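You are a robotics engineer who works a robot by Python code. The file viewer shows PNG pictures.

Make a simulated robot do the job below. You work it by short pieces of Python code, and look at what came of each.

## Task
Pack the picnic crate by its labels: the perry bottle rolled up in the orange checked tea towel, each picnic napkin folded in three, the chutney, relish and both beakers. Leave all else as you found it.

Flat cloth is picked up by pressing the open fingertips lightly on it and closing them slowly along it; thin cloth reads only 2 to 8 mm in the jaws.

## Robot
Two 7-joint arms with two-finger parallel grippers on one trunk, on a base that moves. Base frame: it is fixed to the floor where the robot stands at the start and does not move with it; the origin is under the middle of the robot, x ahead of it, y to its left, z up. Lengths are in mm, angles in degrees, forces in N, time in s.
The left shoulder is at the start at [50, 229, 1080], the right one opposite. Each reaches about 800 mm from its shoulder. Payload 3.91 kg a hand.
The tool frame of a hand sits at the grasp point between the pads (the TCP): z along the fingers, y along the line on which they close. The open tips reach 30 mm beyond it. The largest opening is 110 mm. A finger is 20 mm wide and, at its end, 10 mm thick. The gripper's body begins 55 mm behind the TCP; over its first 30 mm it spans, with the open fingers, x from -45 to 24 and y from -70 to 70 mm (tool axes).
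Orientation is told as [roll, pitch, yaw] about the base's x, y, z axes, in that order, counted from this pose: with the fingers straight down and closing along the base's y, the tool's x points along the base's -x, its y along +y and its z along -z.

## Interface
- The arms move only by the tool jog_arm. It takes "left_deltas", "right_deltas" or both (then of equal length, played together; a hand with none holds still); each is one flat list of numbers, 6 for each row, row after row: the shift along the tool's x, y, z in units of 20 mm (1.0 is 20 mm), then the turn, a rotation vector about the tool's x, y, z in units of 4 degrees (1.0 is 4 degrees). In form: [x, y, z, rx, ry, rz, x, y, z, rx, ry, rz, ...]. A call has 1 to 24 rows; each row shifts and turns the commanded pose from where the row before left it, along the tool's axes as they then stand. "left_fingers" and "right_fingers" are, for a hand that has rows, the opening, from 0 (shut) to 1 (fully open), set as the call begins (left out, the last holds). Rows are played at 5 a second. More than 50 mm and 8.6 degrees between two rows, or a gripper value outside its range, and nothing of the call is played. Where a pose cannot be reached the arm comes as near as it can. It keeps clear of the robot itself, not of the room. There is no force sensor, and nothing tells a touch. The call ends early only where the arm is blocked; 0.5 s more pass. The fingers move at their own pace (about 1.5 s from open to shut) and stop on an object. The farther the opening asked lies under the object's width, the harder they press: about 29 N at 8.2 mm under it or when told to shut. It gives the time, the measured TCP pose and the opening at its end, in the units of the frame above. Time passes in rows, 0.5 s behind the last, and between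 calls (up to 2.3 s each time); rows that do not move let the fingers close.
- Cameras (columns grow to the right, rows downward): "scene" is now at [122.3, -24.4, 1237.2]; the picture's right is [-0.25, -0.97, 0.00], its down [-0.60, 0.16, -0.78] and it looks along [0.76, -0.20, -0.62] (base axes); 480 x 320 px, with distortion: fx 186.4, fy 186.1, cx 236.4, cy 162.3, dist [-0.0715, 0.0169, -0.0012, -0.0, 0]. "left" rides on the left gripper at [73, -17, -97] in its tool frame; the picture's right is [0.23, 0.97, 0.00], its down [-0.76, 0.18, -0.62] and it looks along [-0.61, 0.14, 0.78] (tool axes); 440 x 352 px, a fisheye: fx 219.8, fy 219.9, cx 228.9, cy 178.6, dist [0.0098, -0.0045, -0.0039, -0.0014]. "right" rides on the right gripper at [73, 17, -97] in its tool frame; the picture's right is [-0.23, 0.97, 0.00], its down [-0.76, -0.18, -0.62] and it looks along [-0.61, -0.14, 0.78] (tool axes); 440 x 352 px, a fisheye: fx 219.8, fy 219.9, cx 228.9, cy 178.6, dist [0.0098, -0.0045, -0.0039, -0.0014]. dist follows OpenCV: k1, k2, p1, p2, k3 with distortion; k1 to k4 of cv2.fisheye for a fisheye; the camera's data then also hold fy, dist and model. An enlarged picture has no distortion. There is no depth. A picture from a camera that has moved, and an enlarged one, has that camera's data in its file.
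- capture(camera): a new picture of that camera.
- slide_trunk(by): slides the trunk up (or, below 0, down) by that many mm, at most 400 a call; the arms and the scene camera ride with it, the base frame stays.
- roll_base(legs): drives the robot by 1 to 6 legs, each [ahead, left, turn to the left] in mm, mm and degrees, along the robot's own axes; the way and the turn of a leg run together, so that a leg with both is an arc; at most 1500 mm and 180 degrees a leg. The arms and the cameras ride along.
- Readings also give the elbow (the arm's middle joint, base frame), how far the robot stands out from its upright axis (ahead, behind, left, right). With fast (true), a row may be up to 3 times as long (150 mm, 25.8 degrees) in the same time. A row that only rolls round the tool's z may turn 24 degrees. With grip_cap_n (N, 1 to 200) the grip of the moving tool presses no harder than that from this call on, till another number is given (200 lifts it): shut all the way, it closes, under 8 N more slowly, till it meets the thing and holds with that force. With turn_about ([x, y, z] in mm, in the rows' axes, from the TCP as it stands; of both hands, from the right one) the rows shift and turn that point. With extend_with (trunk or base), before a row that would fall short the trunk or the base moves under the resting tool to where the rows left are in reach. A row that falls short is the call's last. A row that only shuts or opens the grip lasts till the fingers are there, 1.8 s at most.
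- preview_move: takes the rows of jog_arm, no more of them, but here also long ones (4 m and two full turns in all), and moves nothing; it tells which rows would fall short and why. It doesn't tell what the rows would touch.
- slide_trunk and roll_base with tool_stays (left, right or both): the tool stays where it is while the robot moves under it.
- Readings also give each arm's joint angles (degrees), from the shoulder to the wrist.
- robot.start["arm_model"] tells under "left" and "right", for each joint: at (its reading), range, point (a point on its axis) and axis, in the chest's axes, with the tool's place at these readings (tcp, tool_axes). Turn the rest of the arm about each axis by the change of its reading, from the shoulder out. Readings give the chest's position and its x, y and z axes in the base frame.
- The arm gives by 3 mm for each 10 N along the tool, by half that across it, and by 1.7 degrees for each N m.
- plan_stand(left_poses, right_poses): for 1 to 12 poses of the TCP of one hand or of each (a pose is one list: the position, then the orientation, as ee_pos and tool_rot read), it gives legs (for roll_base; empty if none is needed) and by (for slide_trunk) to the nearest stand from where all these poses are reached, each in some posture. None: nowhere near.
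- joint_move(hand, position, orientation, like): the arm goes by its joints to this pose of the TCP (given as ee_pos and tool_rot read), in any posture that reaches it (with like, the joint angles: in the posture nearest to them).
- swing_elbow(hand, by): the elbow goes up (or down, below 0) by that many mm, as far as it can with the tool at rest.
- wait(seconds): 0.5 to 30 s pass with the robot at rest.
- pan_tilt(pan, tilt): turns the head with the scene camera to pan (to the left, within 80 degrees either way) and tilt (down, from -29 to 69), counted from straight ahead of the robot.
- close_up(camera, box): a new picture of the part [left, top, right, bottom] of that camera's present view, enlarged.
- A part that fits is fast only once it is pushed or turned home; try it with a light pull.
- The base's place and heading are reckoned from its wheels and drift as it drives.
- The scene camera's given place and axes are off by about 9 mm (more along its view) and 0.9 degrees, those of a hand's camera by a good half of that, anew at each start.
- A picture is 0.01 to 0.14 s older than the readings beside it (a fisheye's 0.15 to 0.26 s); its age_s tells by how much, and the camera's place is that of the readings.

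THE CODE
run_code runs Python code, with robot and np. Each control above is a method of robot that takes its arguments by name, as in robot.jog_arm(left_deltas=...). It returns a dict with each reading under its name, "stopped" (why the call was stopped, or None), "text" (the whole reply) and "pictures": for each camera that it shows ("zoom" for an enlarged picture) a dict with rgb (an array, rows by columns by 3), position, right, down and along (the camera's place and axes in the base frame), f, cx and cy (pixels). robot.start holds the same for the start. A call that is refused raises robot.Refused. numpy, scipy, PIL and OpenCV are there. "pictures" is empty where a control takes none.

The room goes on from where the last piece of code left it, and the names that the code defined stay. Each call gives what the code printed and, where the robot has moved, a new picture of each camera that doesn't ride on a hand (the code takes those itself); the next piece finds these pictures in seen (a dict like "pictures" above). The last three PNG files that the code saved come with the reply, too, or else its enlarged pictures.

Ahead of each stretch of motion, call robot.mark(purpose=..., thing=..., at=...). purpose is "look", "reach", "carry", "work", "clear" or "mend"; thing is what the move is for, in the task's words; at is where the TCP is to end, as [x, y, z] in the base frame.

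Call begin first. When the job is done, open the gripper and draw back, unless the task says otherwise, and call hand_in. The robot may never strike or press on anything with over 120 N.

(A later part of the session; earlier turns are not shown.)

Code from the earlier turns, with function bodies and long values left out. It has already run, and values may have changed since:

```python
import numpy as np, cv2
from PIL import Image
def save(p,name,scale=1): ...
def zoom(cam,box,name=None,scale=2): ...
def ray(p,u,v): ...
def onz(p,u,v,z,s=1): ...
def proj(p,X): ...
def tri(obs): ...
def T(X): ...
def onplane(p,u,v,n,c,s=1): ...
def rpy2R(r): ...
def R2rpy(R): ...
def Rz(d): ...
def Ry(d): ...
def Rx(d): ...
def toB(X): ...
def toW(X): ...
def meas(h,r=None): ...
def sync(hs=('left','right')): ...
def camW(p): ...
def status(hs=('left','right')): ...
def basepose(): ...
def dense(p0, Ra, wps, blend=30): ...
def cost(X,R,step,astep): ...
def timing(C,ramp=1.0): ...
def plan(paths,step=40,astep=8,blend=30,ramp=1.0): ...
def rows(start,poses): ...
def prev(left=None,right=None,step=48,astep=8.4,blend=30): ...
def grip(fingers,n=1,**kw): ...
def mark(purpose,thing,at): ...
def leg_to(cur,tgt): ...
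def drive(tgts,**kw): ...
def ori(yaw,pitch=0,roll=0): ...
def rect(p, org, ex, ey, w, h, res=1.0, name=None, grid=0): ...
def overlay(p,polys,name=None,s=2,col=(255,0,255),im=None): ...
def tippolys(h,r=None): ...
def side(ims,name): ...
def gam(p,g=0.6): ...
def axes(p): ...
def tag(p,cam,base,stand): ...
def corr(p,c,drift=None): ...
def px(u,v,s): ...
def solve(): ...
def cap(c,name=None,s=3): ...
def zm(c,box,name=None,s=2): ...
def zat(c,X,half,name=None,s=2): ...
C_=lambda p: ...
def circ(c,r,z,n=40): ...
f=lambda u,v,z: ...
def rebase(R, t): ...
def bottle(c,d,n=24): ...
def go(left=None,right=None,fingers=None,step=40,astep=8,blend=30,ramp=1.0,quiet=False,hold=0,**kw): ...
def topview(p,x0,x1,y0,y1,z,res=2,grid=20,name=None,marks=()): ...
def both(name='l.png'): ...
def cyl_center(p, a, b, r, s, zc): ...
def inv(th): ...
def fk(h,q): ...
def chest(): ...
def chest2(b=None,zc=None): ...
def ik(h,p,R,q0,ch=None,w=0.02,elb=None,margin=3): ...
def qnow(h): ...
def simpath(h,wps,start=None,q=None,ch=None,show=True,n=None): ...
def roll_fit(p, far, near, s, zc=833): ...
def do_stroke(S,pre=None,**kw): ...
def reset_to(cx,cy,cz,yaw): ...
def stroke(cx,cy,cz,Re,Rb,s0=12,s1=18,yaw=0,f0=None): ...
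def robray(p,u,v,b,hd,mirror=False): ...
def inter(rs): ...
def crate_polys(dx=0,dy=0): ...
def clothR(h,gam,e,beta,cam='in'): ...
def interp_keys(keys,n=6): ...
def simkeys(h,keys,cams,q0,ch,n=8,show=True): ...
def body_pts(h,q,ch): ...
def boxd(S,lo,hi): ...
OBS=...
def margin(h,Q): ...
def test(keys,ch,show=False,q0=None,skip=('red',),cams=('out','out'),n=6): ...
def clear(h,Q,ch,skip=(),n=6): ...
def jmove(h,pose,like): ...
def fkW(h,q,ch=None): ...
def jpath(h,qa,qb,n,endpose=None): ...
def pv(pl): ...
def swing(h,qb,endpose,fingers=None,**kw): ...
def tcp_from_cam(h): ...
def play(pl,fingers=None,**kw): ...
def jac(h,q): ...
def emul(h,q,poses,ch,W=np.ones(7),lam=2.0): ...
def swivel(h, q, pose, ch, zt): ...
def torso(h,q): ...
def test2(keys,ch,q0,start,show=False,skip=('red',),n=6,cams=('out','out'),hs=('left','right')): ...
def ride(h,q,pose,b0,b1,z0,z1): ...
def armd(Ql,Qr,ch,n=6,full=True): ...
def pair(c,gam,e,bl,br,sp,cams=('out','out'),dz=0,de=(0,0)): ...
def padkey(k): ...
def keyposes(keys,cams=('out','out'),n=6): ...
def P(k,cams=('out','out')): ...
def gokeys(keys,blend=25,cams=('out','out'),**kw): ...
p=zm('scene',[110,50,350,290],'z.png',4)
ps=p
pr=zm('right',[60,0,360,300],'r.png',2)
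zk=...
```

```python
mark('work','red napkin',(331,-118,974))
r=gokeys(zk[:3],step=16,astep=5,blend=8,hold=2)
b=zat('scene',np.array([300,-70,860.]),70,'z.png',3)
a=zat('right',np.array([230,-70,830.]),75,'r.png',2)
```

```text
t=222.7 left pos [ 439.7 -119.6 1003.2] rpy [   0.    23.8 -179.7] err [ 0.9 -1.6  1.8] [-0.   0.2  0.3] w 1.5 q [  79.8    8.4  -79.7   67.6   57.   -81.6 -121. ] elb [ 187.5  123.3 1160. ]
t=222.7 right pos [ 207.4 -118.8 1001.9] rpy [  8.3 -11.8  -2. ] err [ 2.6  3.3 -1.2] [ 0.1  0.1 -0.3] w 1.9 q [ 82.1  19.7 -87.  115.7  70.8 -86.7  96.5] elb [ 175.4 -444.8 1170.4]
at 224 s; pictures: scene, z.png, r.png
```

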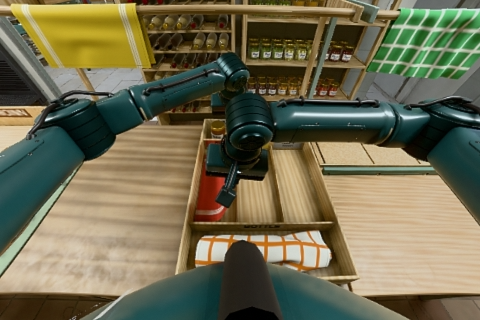

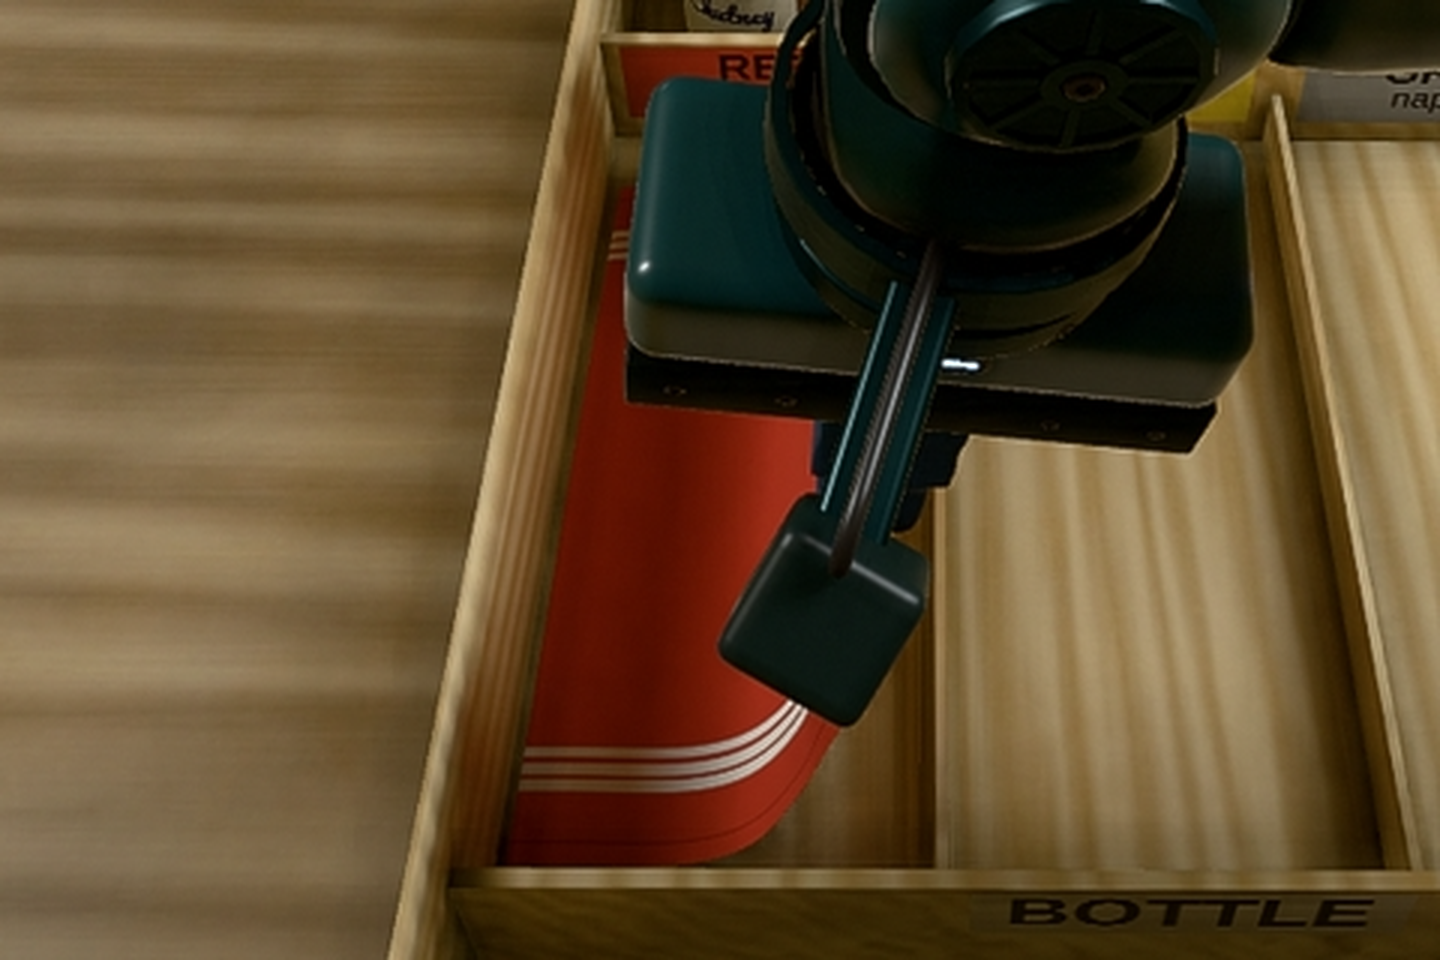

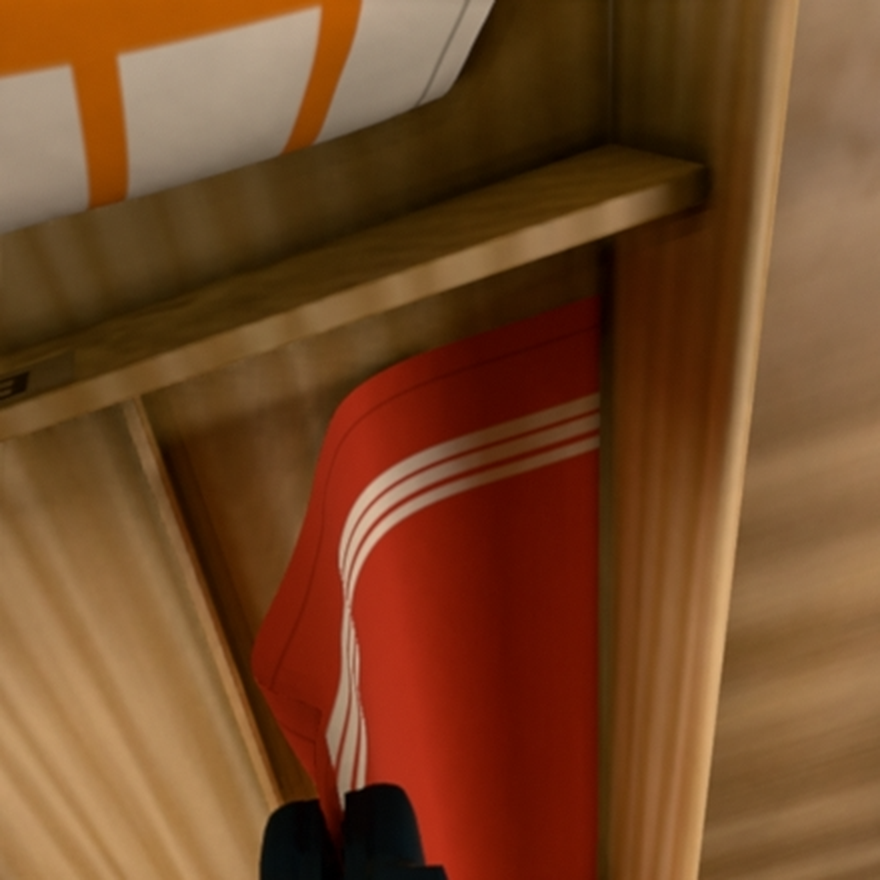

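```python
X,e=tri([(b,500,863,3),(a,598,296,2)]);print(X.round(1),e)
print('foot near',onz(b,500,863,809.5,3).round(1),onz(a,598,296,809.5,2).round(1),'far',onz(b,622,187,809.5,3).round(1))
for uv in [(500,863),(600,864),(700,862),(760,838),(800,790),(838,727)]: print('s',onplane(b,*uv,[1,0,0],X[0],3).round(1))
for uv in [(598,296),(450,342),(380,372),(335,410),(315,490),(290,570),(252,660)]: print('r',onplane(a,*uv,[1,0,0],X[0],2).round(1))
print('wall',onz(a,610,150,807.5,2).round(1),onz(a,612,600,807.5,2).round(1),'div',onz(b,940,800,835,3).round(1),onz(a,250,730,835,2).round(1))
overlay(a,crate_polys(),'r.png',2)
c=zat('left',np.array([470,-70,830.]),75,'l.png',2)
```

```text
[198.9  -2.5 799.8] [0.6, 0.6]
foot near [194.1  -5.3 809.5] [196.7  -5.8 809.5] far [474.6 -11.1 809.5]
s [198.9  -2.8 798.7]
s [198.9 -33.  798. ]
s [198.9 -63.5 799.4]
s [198.9 -82.8 816.1]
s [198.9 -96.1 847.5]
s [ 198.9 -108.1  884.8]
r [198.9  -2.7 801.5]
r [198.9 -44.7 797.8]
r [198.9 -66.7 802.9]
r [198.9 -83.5 820.8]
r [198.9 -97.5 868.8]
r [ 198.9 -109.2  905. ]
r [ 198.9 -121.5  936. ]
wall [168.3  -1.8 807.5] [286.   -0.2 807.5] div [ 201.9 -136.1  835. ] [ 274.4 -133.8  835. ]
at 227 s; pictures: r.png, l.png
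```

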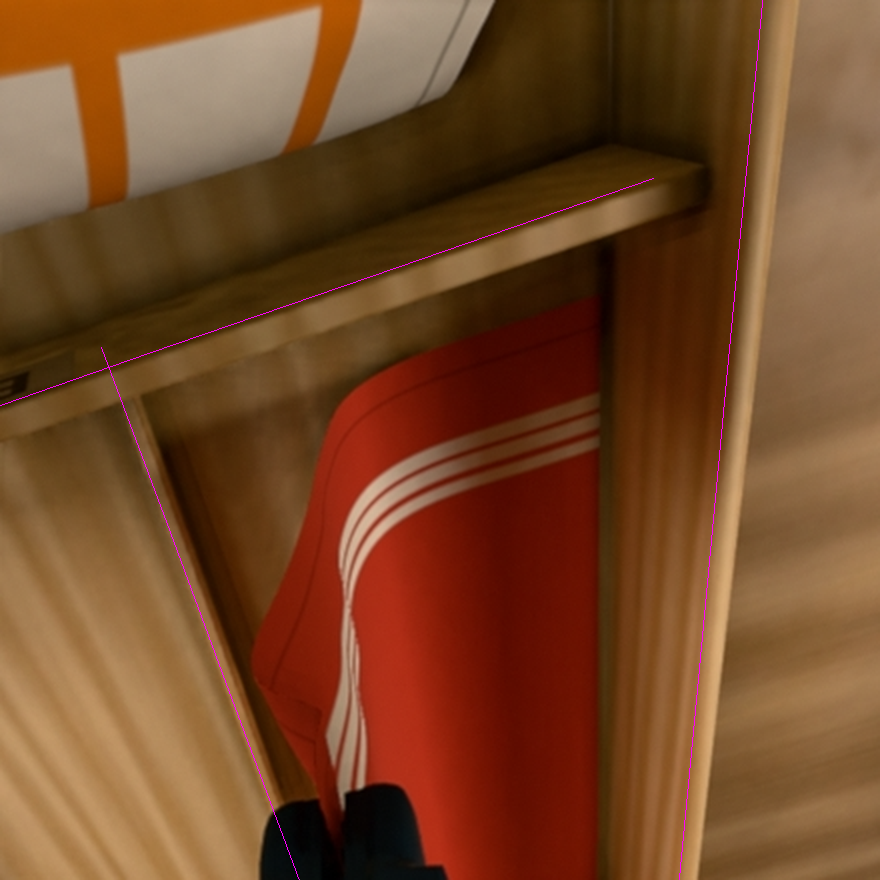

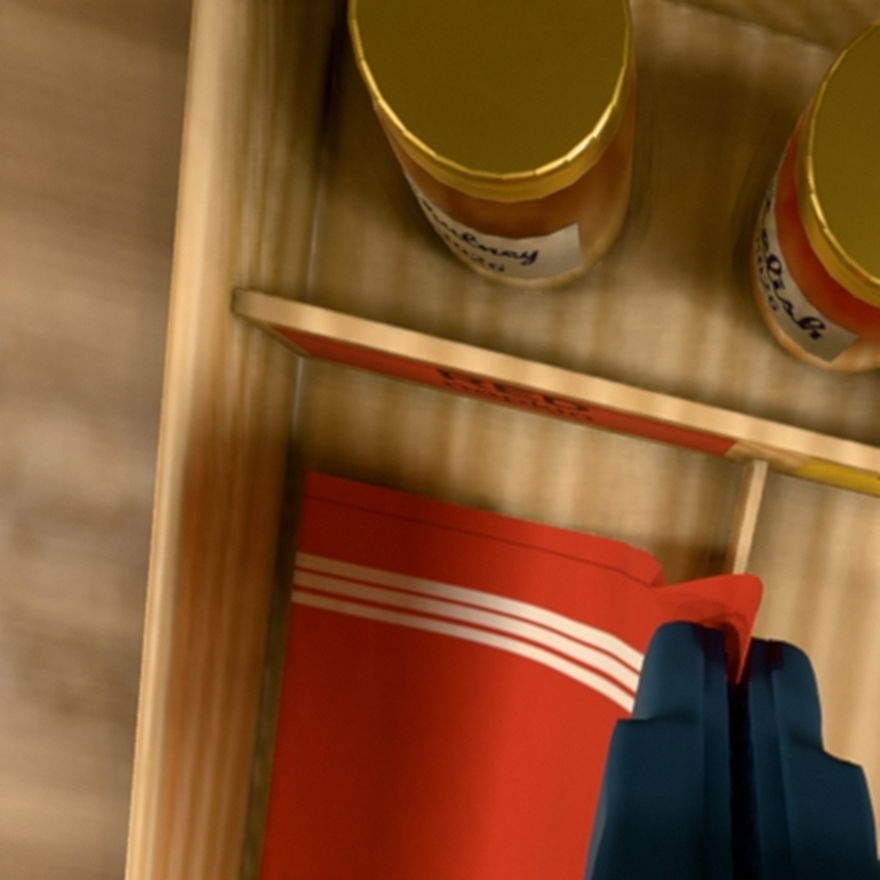

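```python
import time
from PIL import ImageDraw
class Strip:
    def __init__(s,Lg=22,mu=0.5,muc=0.6,N=56,L=280,held=24,th=3.0,floor=809.5,walls=()):
        s.Lg=Lg;s.mu=mu;s.muc=muc;s.N=N;s.l=L/N;s.nh=int(round(held/s.l));s.th=th;s.floor=floor;s.walls=walls;s.ks=4000.;s.kc=60.
        I,J=np.meshgrid(np.arange(N+1),np.arange(N),indexing='ij'); m=(np.abs(I-J-0.5)*s.l>14); s.I=I[m];s.J=J[m]
    def pins(s,tip,lean):
        d=np.array([-np.sin(np.radians(lean)),np.cos(np.radians(lean))]); return np.array(tip)+np.arange(s.nh+1)[:,None]*s.l*d
    def init(s,tip):
        s.x=np.array([[tip[0],tip[1]-(s.N-s.nh-i)*s.l] for i in range(s.N+1)],float); s.fr=[]
    def contacts(s,x):
        a=x[s.J];b=x[s.J+1];p=x[s.I];e=b-a;t=np.clip(((p-a)*e).sum(1)/(e*e).sum(1),0,1);d=p-a-t[:,None]*e;D=np.linalg.norm(d,axis=1)
        k=np.where(D<s.th)[0]; out=[]
        for i in k: n=d[i]/D[i]; out.append(((s.I[i],s.J[i],s.J[i]+1),np.array([1,-(1-t[i]),-t[i]]),n,s.th-D[i],s.muc))
        for i in np.where(x[:,1]<s.floor)[0]: out.append(((i,),np.array([1.]),np.array([0,1.]),s.floor-x[i,1],s.mu))
        for (y,sg,top) in s.walls:
            for i in np.where(((x[:,0]-y)*sg<0)&(x[:,1]<top)&(np.abs(x[:,0]-y)<6))[0]: out.append(((i,),np.array([1.]),np.array([sg,0.]),-(x[i,0]-y)*sg,s.mu))
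        return out
    def EGH(s,x,x0,H=True):
        N=s.N;l=s.l;B=s.Lg**3; e=np.diff(x,axis=0);n=np.linalg.norm(e,axis=1);u=e/n[:,None];pp=np.stack([-u[:,1],u[:,0]],1)
        th=np.diff(np.unwrap(np.arctan2(e[:,1],e[:,0]))); C=s.contacts(x); dx=x-x0; cv=0.15; eps=0.05
        E=0.5*s.ks*((n-l)**2).sum()+0.5*B/l*(th**2).sum()+l*x[:,1].sum()+0.5*cv*(dx**2).sum()+sum(0.5*s.kc*c[3]**2 for c in C)
        for idx,w,t,f in s.fr: v=(w@dx[list(idx)])@t; E+=f*np.sqrt(v*v+eps*eps)
        if not H: return E
        M=2*(N+1); Js=np.zeros((N,N+1,2));k=np.arange(N);Js[k,k]=-u;Js[k,k+1]=u;Js=Js.reshape(N,M)
        Ja=np.zeros((N,N+1,2));Ja[k,k]=-pp/n[:,None];Ja[k,k+1]=pp/n[:,None];Ja=Ja.reshape(N,M);Jt=np.diff(Ja,axis=0)
        g=s.ks*Js.T@(n-l)+B/l*Jt.T@th+cv*dx.ravel(); g[1::2]+=l
        Hh=s.ks*Js.T@Js+B/l*Jt.T@Jt+(Ja.T*(np.maximum(s.ks*(n-l),0)*n))@Ja+cv*np.eye(M)
        for idx,w,nn,pen,mu in C:
            ii=np.array([[2*i,2*i+1] for i in idx]).ravel(); j=(w[:,None]*nn).ravel(); g[ii]-=s.kc*pen*j; Hh[np.ix_(ii,ii)]+=s.kc*np.outer(j,j)
        for idx,w,t,f in s.fr:
            ii=np.array([[2*i,2*i+1] for i in idx]).ravel(); j=(w[:,None]*t).ravel(); v=j@dx.ravel()[ii]; r=np.sqrt(v*v+eps*eps); g[ii]+=f*v/r*j; Hh[np.ix_(ii,ii)]+=f/r*np.outer(j,j)
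        return E,g,Hh
    def step(s,tip,lean,free=False,its=25):
        x0=s.x.copy(); x=x0.copy(); nf=s.N+1
        if not free:
            Pn=s.pins(tip,lean); nf=s.N-s.nh; d=Pn[0]-x[nf]; x[nf:]=Pn; w=np.clip((x[:nf,1]-s.floor-15)/30,0,1); x[:nf]+=w[:,None]*d
        for it in range(its):
            E,g,H=s.EGH(x,x0); d=-np.linalg.solve(H[:2*nf,:2*nf],g[:2*nf]).reshape(-1,2); a=min(1,1.2/max(np.abs(d).max(),1e-9))
            for _ in range(8):
                y=x.copy(); y[:nf]+=a*d
                if s.EGH(y,x0,False)<E: break
                a*=0.5
            x=y
            if np.abs(d).max()<0.02: break
        s.x=x; s.fr=[(c[0],c[1],np.array([-c[2][1],c[2][0]]),c[4]*s.kc*c[3]) for c in s.contacts(x)]
    def run(s,path,ds=2.0):
        for a,b in zip(path[:-1],path[1:]):
            a=np.array(a,float);b=np.array(b,float);n=max(1,int(np.ceil(max(np.linalg.norm(b[:2]-a[:2]),abs(b[2]-a[2])*0.7)/ds)))
            for k in range(1,n+1): q=a+(b-a)*k/n; s.step(q[:2],q[2])
        return s.x.copy()
    def release(s,n=25):
        for _ in range(n): s.step(None,0,True)
        return s.x.copy()
def drawS(curves,name='s.png',y0=20,y1=-160,z0=800,z1=1000,sc=4,pts=()):
    im=Image.new('RGB',(int((y0-y1)*sc),int((z1-z0)*sc)),'white');d=ImageDraw.Draw(im)
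    for y in range(y1,y0,10): d.line([((y0-y)*sc,0),((y0-y)*sc,im.height)],fill=(230,230,230)); (y%20==0) and d.text(((y0-y)*sc,2),str(y),fill=0)
    for z in range(z0,z1,10): d.line([(0,(z1-z)*sc),(im.width,(z1-z)*sc)],fill=(230,230,230)); (z%20==0) and d.text((2,(z1-z)*sc),str(z),fill=0)
    cols=['red','green','blue','orange','purple','black','cyan']
    for i,c in enumerate(curves): d.line([((y0-a)*sc,(z1-b)*sc) for a,b in c],fill=cols[i%7],width=2)
    for a,b in pts: d.ellipse([(y0-a)*sc-3,(z1-b)*sc-3,(y0-a)*sc+3,(z1-b)*sc+3],fill='black')
    if name: im.save(name)
    return im
t0=time.time();cs=[];SS={}
for Lg,mu in ((14,0.5),(20,0.5),(26,0.5),(20,1.0),(20,0.25)):
    S=Strip(Lg,mu,walls=((-5,-1,873),)); S.init((-25,1070)); cs.append(S.run([(-25,1070,0),(-25,1066,0),(-115,974,0)])); SS[(Lg,mu)]=S; print(Lg,mu,S.x[0].round(1),round(time.time()-t0,1))
obs=[onplane(b,*uv,[1,0,0],194.1,3)[1:] for uv in [(500,863),(600,864),(700,862),(760,838),(800,790),(838,727)]]+[onplane(a,*uv,[1,0,0],196.5,2)[1:] for uv in [(598,296),(450,342),(380,372),(335,410),(315,490),(290,570),(252,660)]]
drawS(cs,pts=obs)
```

```text
14 0.5 [-30.6 808.7] 1.5
20 0.5 [-23.7 809.4] 2.6
26 0.5 [-23.5 809.4] 3.6
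20 1.0 [-12.7 809.4] 5.0
20 0.25 [-20.8 809.4] 6.0
at 227 s; pictures: s.png
```

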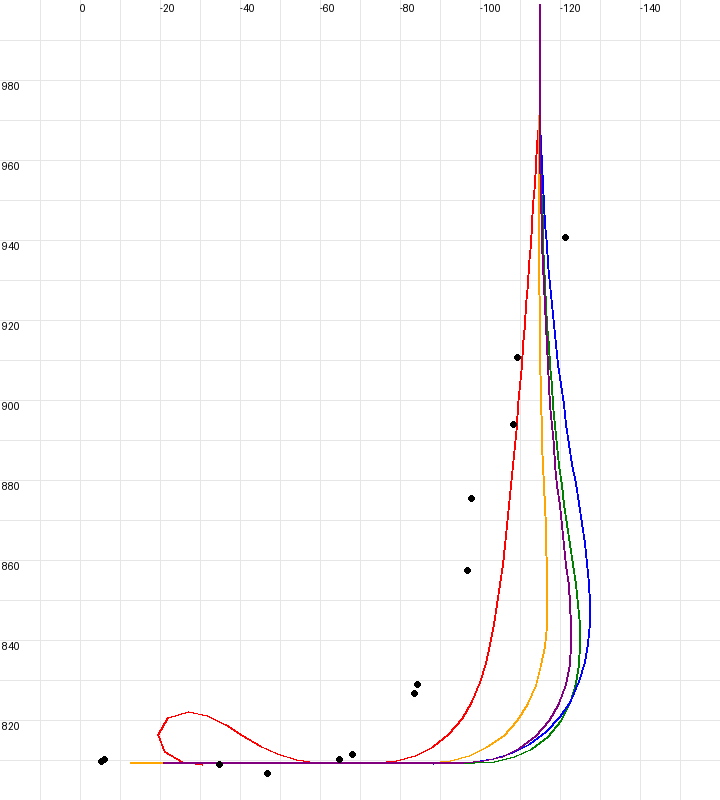

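```python
c1=zat('left',np.array([474,-15,808.]),20,None)
a1=zat('right',np.array([197,-15,808.]),20,None)
def boost(p,g=0.55,sz=880):
    im=(255*(p['rgb']/255.)**g).astype(np.uint8); return Image.fromarray(im).resize((sz,int(sz*im.shape[0]/im.shape[1])),Image.LANCZOS)
side([boost(c1),boost(a1)],'l.png')
b1=zat('scene',np.array([470,-15,808.]),24,None);b2=zat('scene',np.array([200,-15,808.]),24,None)
side([boost(b1),boost(b2)],'z.png')
print(c1['position'],a1['position'],b1['position'])
```

```text
[ 467.4 -101.8 1122.9] [ 118.3 -114.9 1090.3] [ -41.4 -129.6 1340.4]
at 232 s; pictures: l.png, z.png
```

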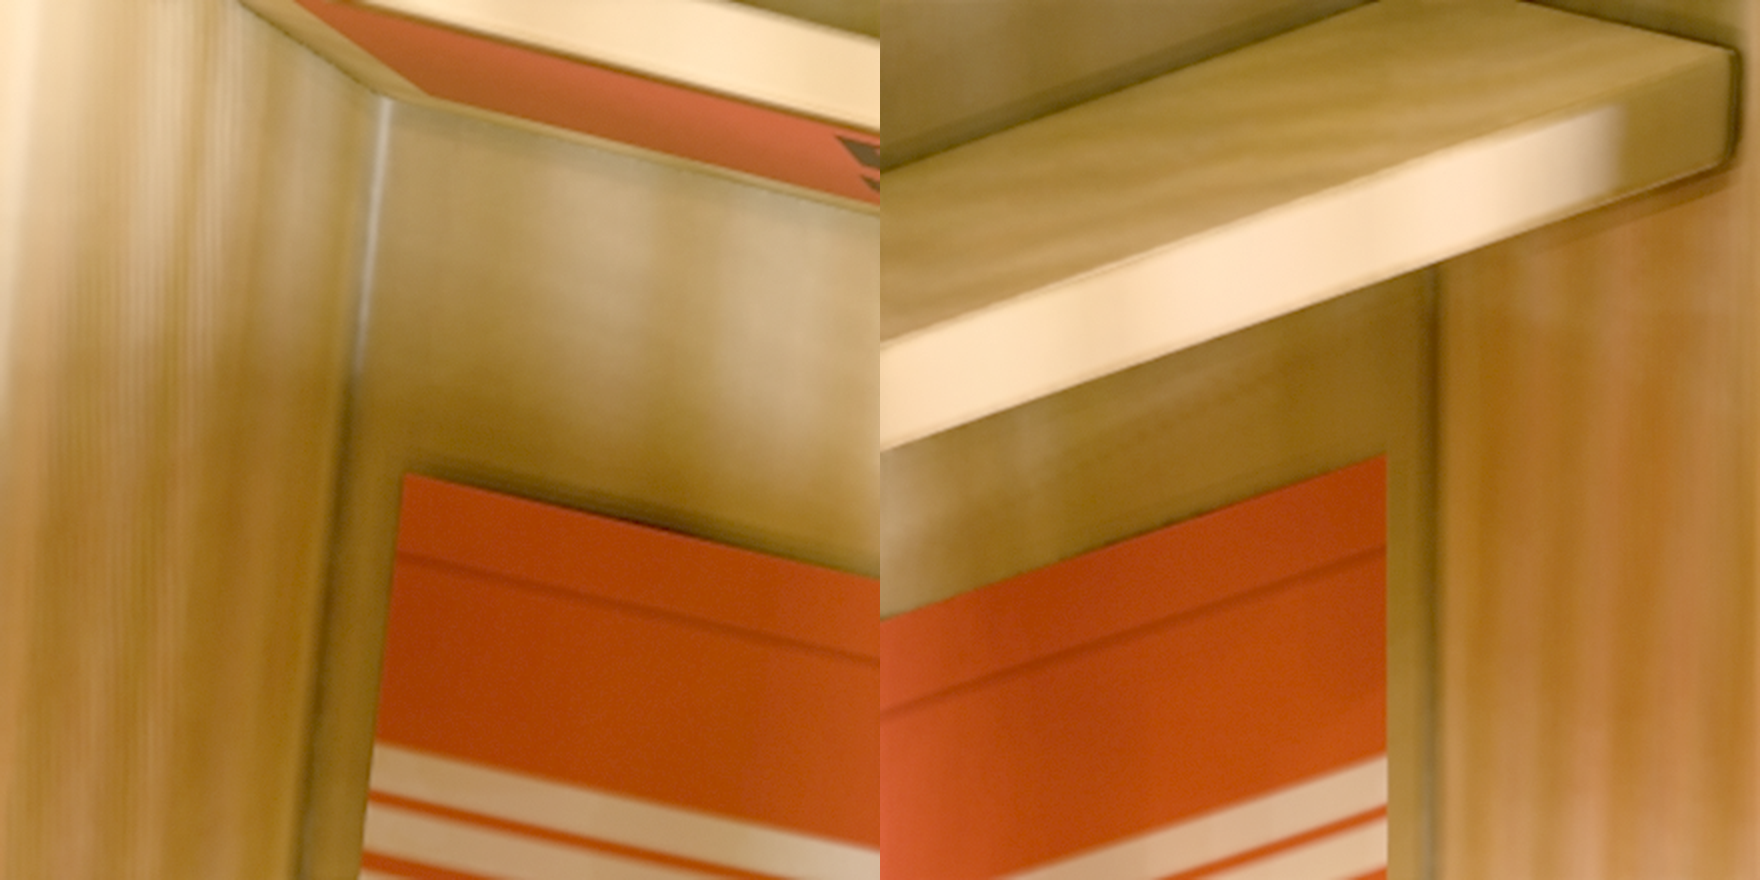

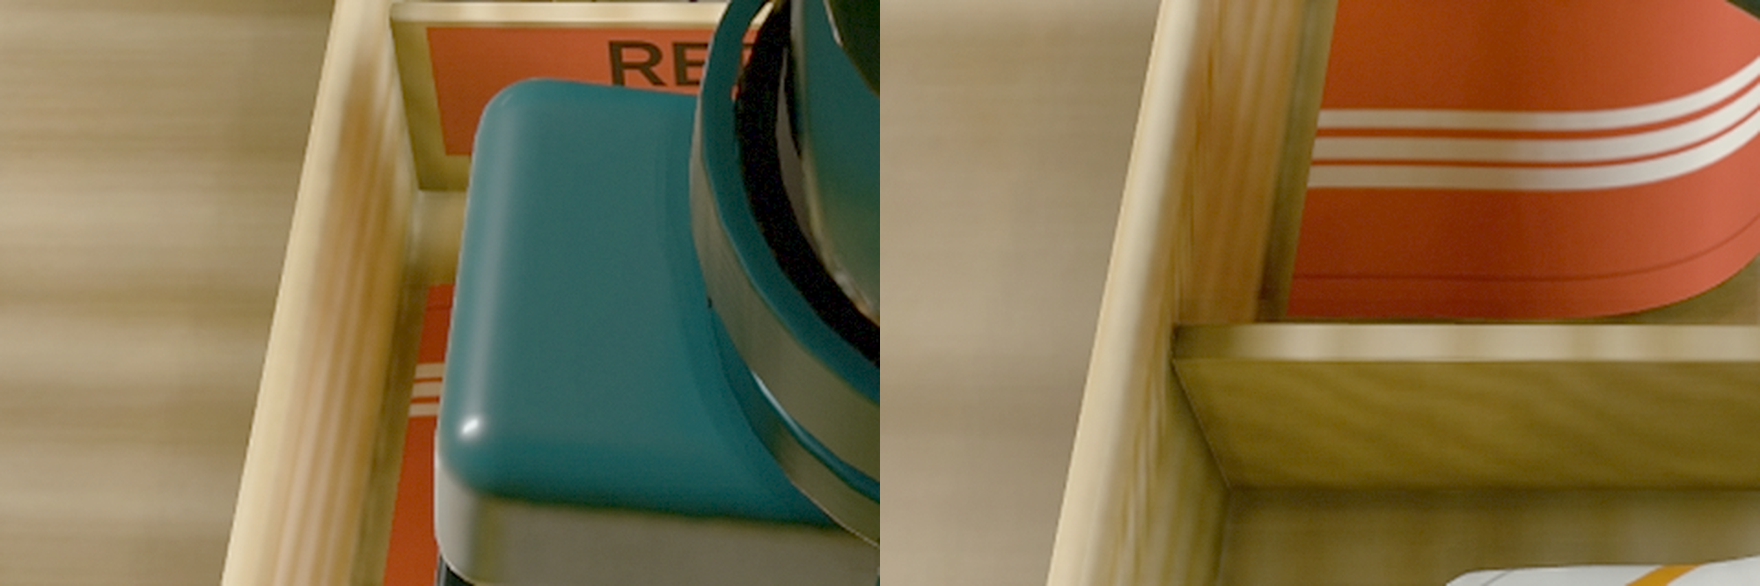

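```python
cs=[]
for Lg in (10,14,18,24):
    S=Strip(Lg,3.0,held=25); S.init((14,1070)); cs.append(S.run([(14,1070,0),(12,1065,0),(-20,1054,0),(-116,976,0)],ds=1.5)); print(Lg,S.x[0].round(1))
# stripe (middle one), seen by scene, right and left cameras
st_s=[(525,770),(690,771),(740,764),(775,742),(803,708)]
st_r=[(598,418),(470,455),(400,487),(362,525),(348,570),(348,620),(348,700),(345,780)]
X0=onz(b,525,770,809.5,3)[0];X1=onz(a,598,418,809.5,2)[0];print(X0,X1)
obs2=[onplane(b,*uv,[1,0,0],X0,3)[1:] for uv in st_s]+[onplane(a,*uv,[1,0,0],X1,2)[1:] for uv in st_r]
print(np.round(obs2))
drawS(cs,pts=obs+obs2)
```

```text
10 [ 17.2 809.4]
14 [ 17.2 809.4]
18 [ 16.8 809.4]
24 [ 14.9 809.4]
223.97103417168188 226.45242357856097
[[  -8.  810.]
 [ -59.  809.]
 [ -75.  814.]
 [ -87.  828.]
 [ -96.  849.]
 [  -6.  810.]
 [ -44.  806.]
 [ -68.  812.]
 [ -83.  829.]
 [ -93.  853.]
 [ -98.  879.]
 [-105.  914.]
 [-111.  942.]]
at 232 s; pictures: s.png
```

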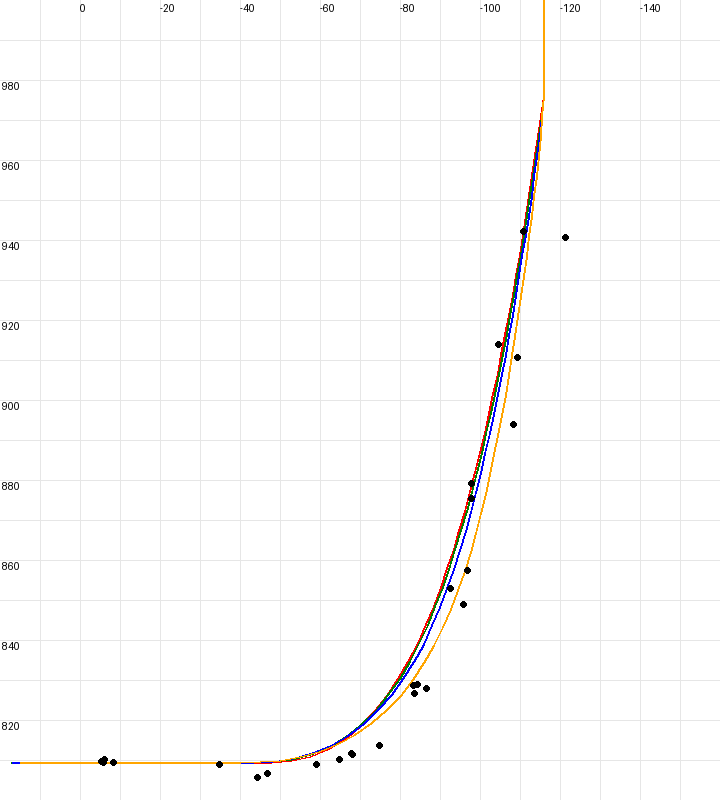

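```python
def folds(x,l):
    dy=np.diff(x[:,0]); s=[i for i in range(1,len(dy)) if dy[i]*dy[i-1]<0]; return [(round(i*l),round(x[i,0])) for i in s]
def trial(path,Lg,mu,show=True,**kw):
    S=Strip(Lg,mu,muc=mu,held=25,walls=((-3,-1,873),(-134,1,835)),**kw); S.init(path[0][:2]); cs=[]
    for i in range(len(path)-1): cs.append(S.run(path[i:i+2],ds=1.5))
    cs.append(S.release(30)); x=S.x
    print(Lg,mu,'foot',x[0].round(),'folds',folds(x,S.l),'end',x[-1].round(),'ext',x[:,0].max().round(),x[:,0].min().round(),'h',(x[:,1].max()-809.5).round())
    return cs
path=[(-18,1070,0),(-48,1052,0),(-116,985,0),(-22,890,0),(-92,822,20)]
ims=[]
for Lg,mu in ((12,0.6),(18,0.6),(24,0.6),(18,1.0)):
    ims.append(drawS(trial(path,Lg,mu),None,z1=920,sc=3))
W_=Image.new('RGB',(1080,720));[W_.paste(im,((i%2)*540,(i//2)*360)) for i,im in enumerate(ims)];W_.save('s.png')
```

```text
12 0.6 foot [-18. 809.] folds [(100, -115), (190, -32)] end [-118.  820.] ext -18.0 -118.0 h 14.0
18 0.6 foot [-18. 809.] folds [(100, -115), (190, -34)] end [-116.  826.] ext -18.0 -116.0 h 19.0
24 0.6 foot [-18. 809.] folds [(105, -118), (200, -38)] end [-112.  831.] ext -18.0 -118.0 h 27.0
18 1.0 foot [-18. 809.] folds [(100, -115), (190, -34)] end [-117.  826.] ext -18.0 -117.0 h 19.0
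at 232 s; pictures: s.png
```

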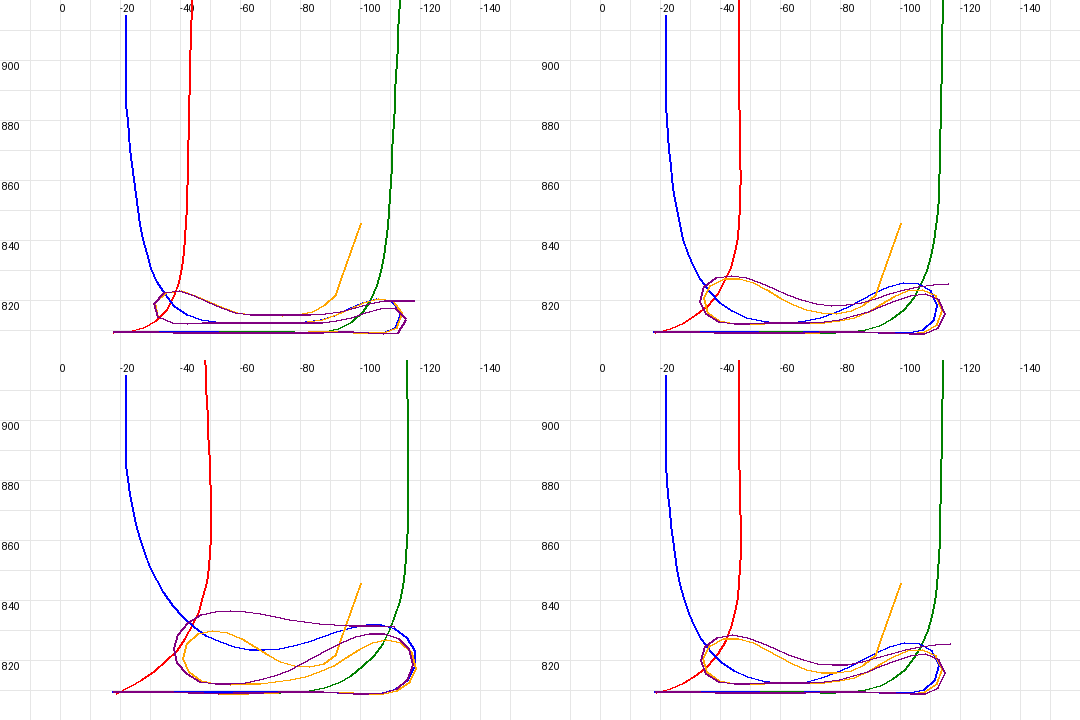

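```python
mark('mend','red napkin',(333,-22,1076))
r=gokeys([((332,-50,1040),-90,-90,-30,14,240,2,-12),((333,-22,1076),-90,-90,-33,14,240,2,-12)],step=20,astep=5,blend=15,hold=4)
b=zat('scene',np.array([300,-50,860.]),70,'z.png',3)
a=zat('right',np.array([230,-50,830.]),60,'r.png',2)
```

```text
t=234.1 left pos [ 438.9  -21.1 1101.3] rpy [   2.5   32.8 -178.3] err [2.3 0.  0.2] [-0.1  0.2  0.3] w 1.5 q [  85.1   27.3  -73.7   87.    58.1  -84.3 -122.4] elb [ 164.5  225.  1189.9]
t=234.1 right pos [ 208.1  -26.4 1104.1] rpy [ 12.7 -13.7  -3. ] err [ 2.4  1.7 -0.4] [ 0.3 -0.   0. ] w 1.9 q [ 91.7   3.3 -78.  102.4  78.5 -91.6  99.4] elb [ 190.9 -357.6 1223.6]
at 235 s; pictures: scene, z.png, r.png
```

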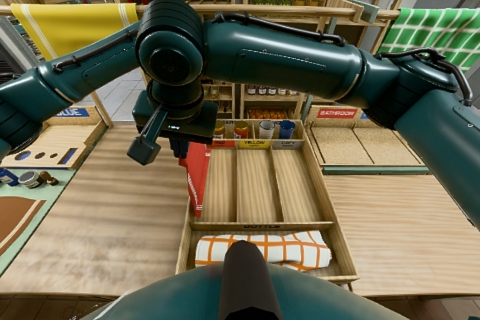

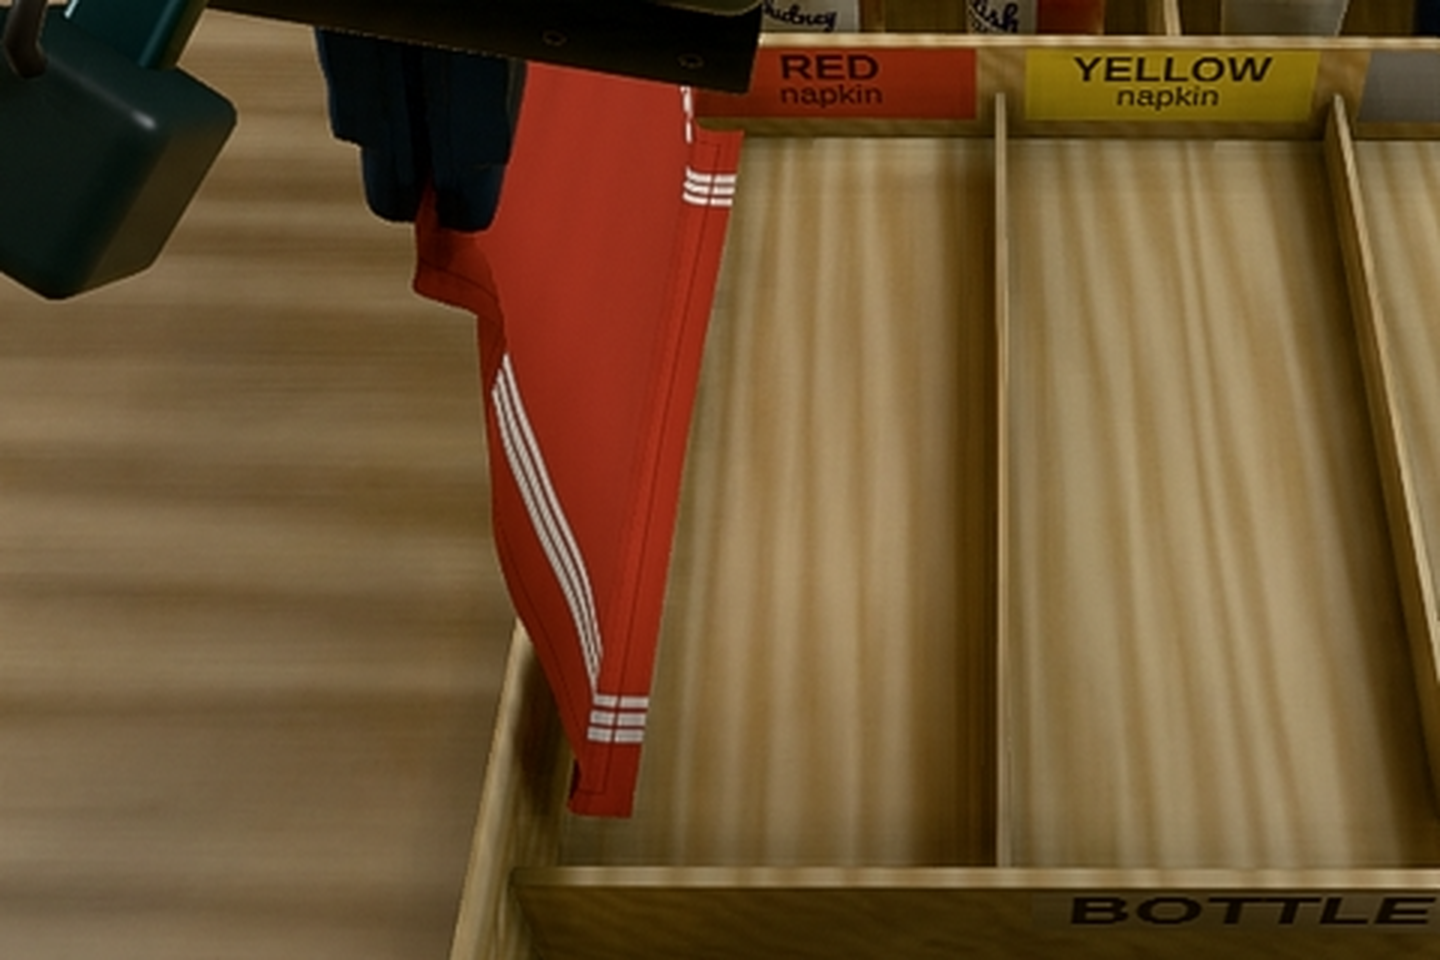

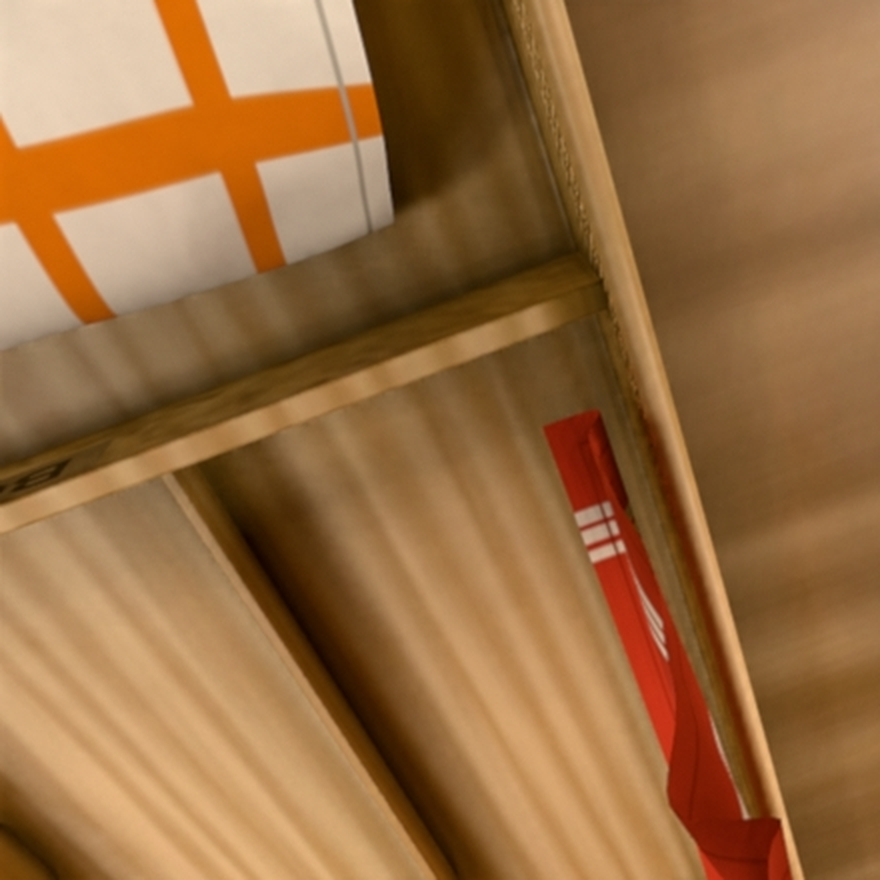

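```python
print('foot',tri([(b,631,816,3),(a,545,427,2)]),'crease',tri([(b,572,813,3),(a,598,410,2)]))
print('stripe foot',tri([(b,644,720,3),(a,581,537,2)]))
for z in (809.5,820,830,840): print(z,onz(b,631,816,z,3).round(1),onz(b,744,130,z,3).round(1),onz(b,572,813,z,3).round(1))
a1=zat('right',np.array([205,-20,825.]),20,None);b2=zat('scene',np.array([205,-20,825.]),24,None)
c1=zat('left',np.array([474,-15,825.]),30,None);b1=zat('scene',np.array([470,-20,825.]),24,None)
side([boost(c1),boost(a1)],'l.png');side([boost(b1),boost(b2)],'z.png')
```

```text
foot (array([198.6, -28.4, 831.3]), [0.3, 0.3]) crease (array([198.9, -11.5, 832.6]), [0.3, 0.3])
stripe foot (array([227.6, -29.5, 835.3]), [0.8, 0.8])
809.5 [208.7 -23.9 809.5] [507.4 -32.1 809.5] [209.6  -5.9 809.5]
820 [203.7 -26.  820. ] [496.5 -34.  820. ] [204.6  -8.3 820. ]
830 [199.  -27.9 830. ] [486.2 -35.8 830. ] [199.9 -10.6 830. ]
840 [194.3 -29.9 840. ] [475.8 -37.7 840. ] [195.2 -13.  840. ]
at 239 s; pictures: l.png, z.png
```

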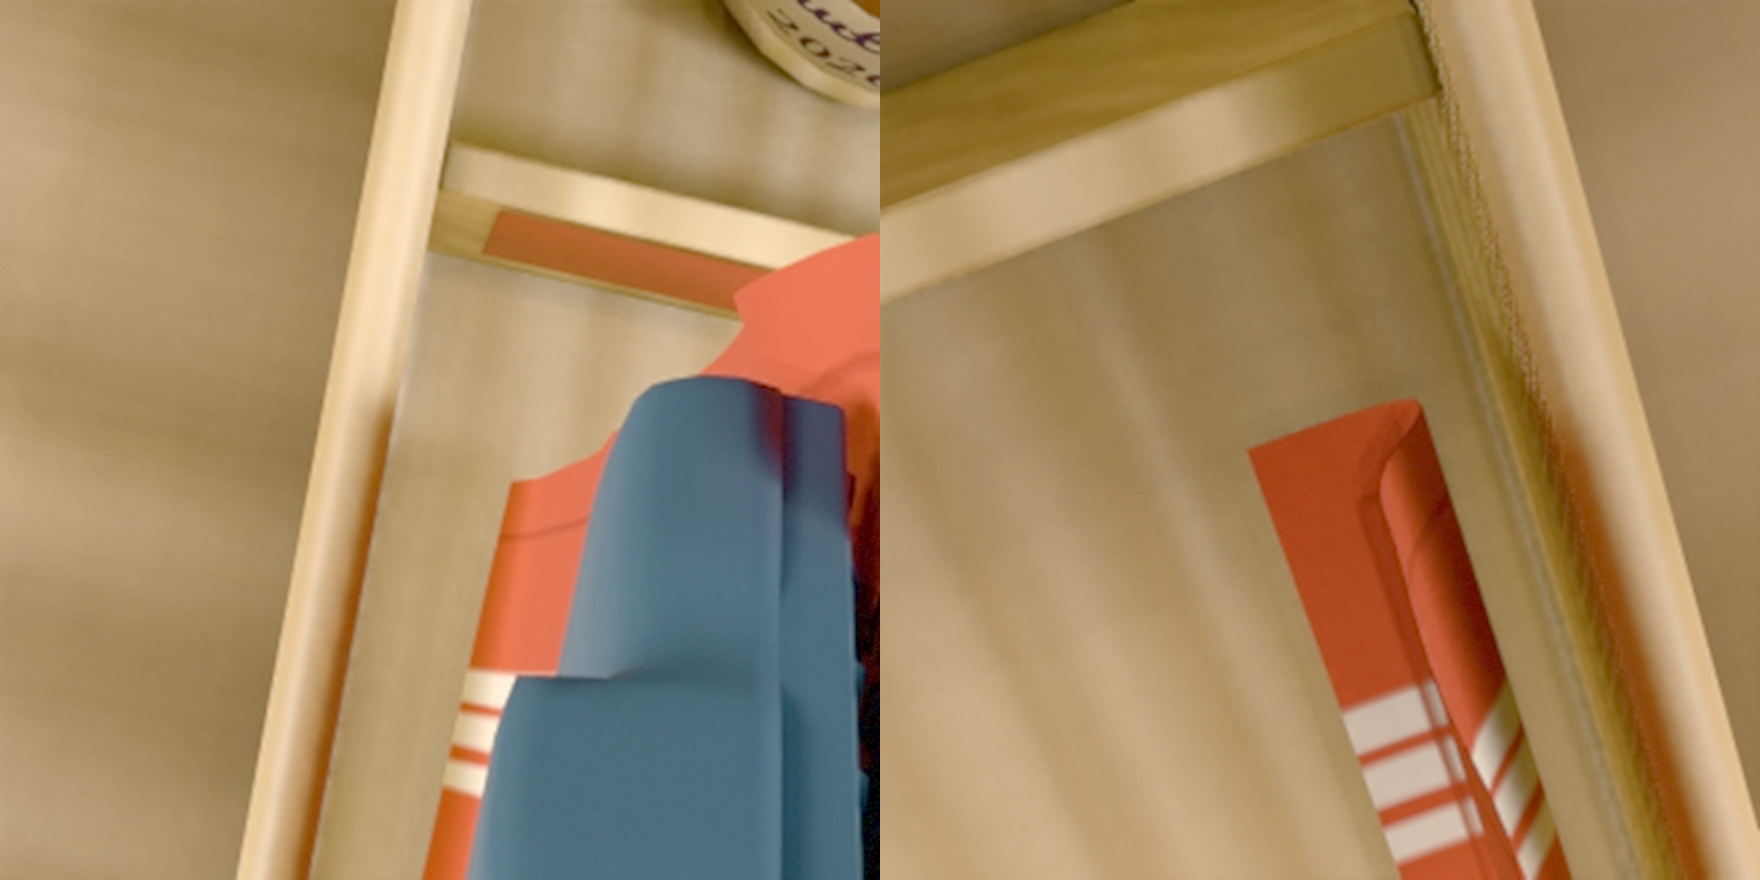

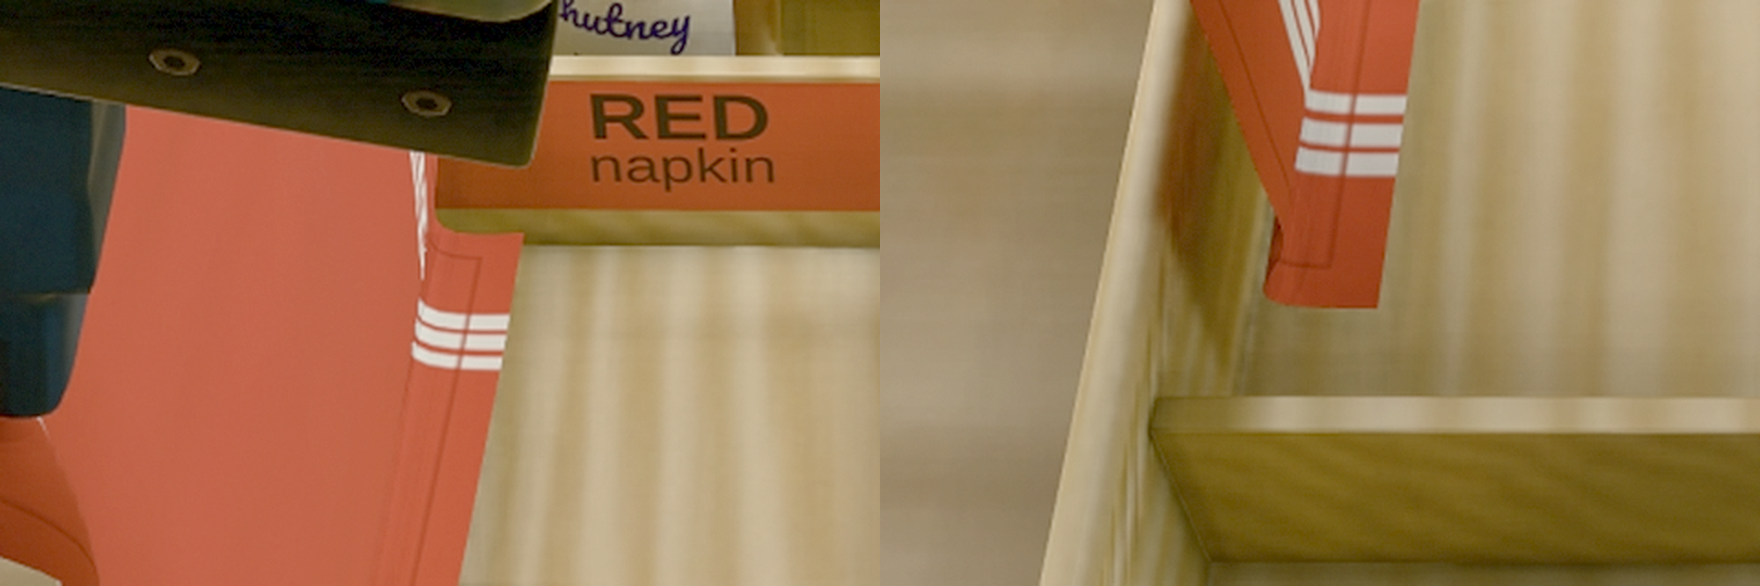

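```python
a2=zat('right',np.array([205,-20,825.]),20,None);b3=zat('scene',np.array([205,-20,825.]),24,None)
a3=zat('right',np.array([230,-50,830.]),60,None)
side([boost(a1),boost(a2)],'l.png');side([boost(a),boost(a3)],'r.png')
d=zat('scene',np.array([205,-20,1060.]),36,None); side([boost(b3),boost(d)],'z.png')
print(np.abs(a1['rgb'].astype(int)-a2['rgb']).mean())
```

```text
3.7758815426997243
at 245 s; pictures: l.png, r.png, z.png
```

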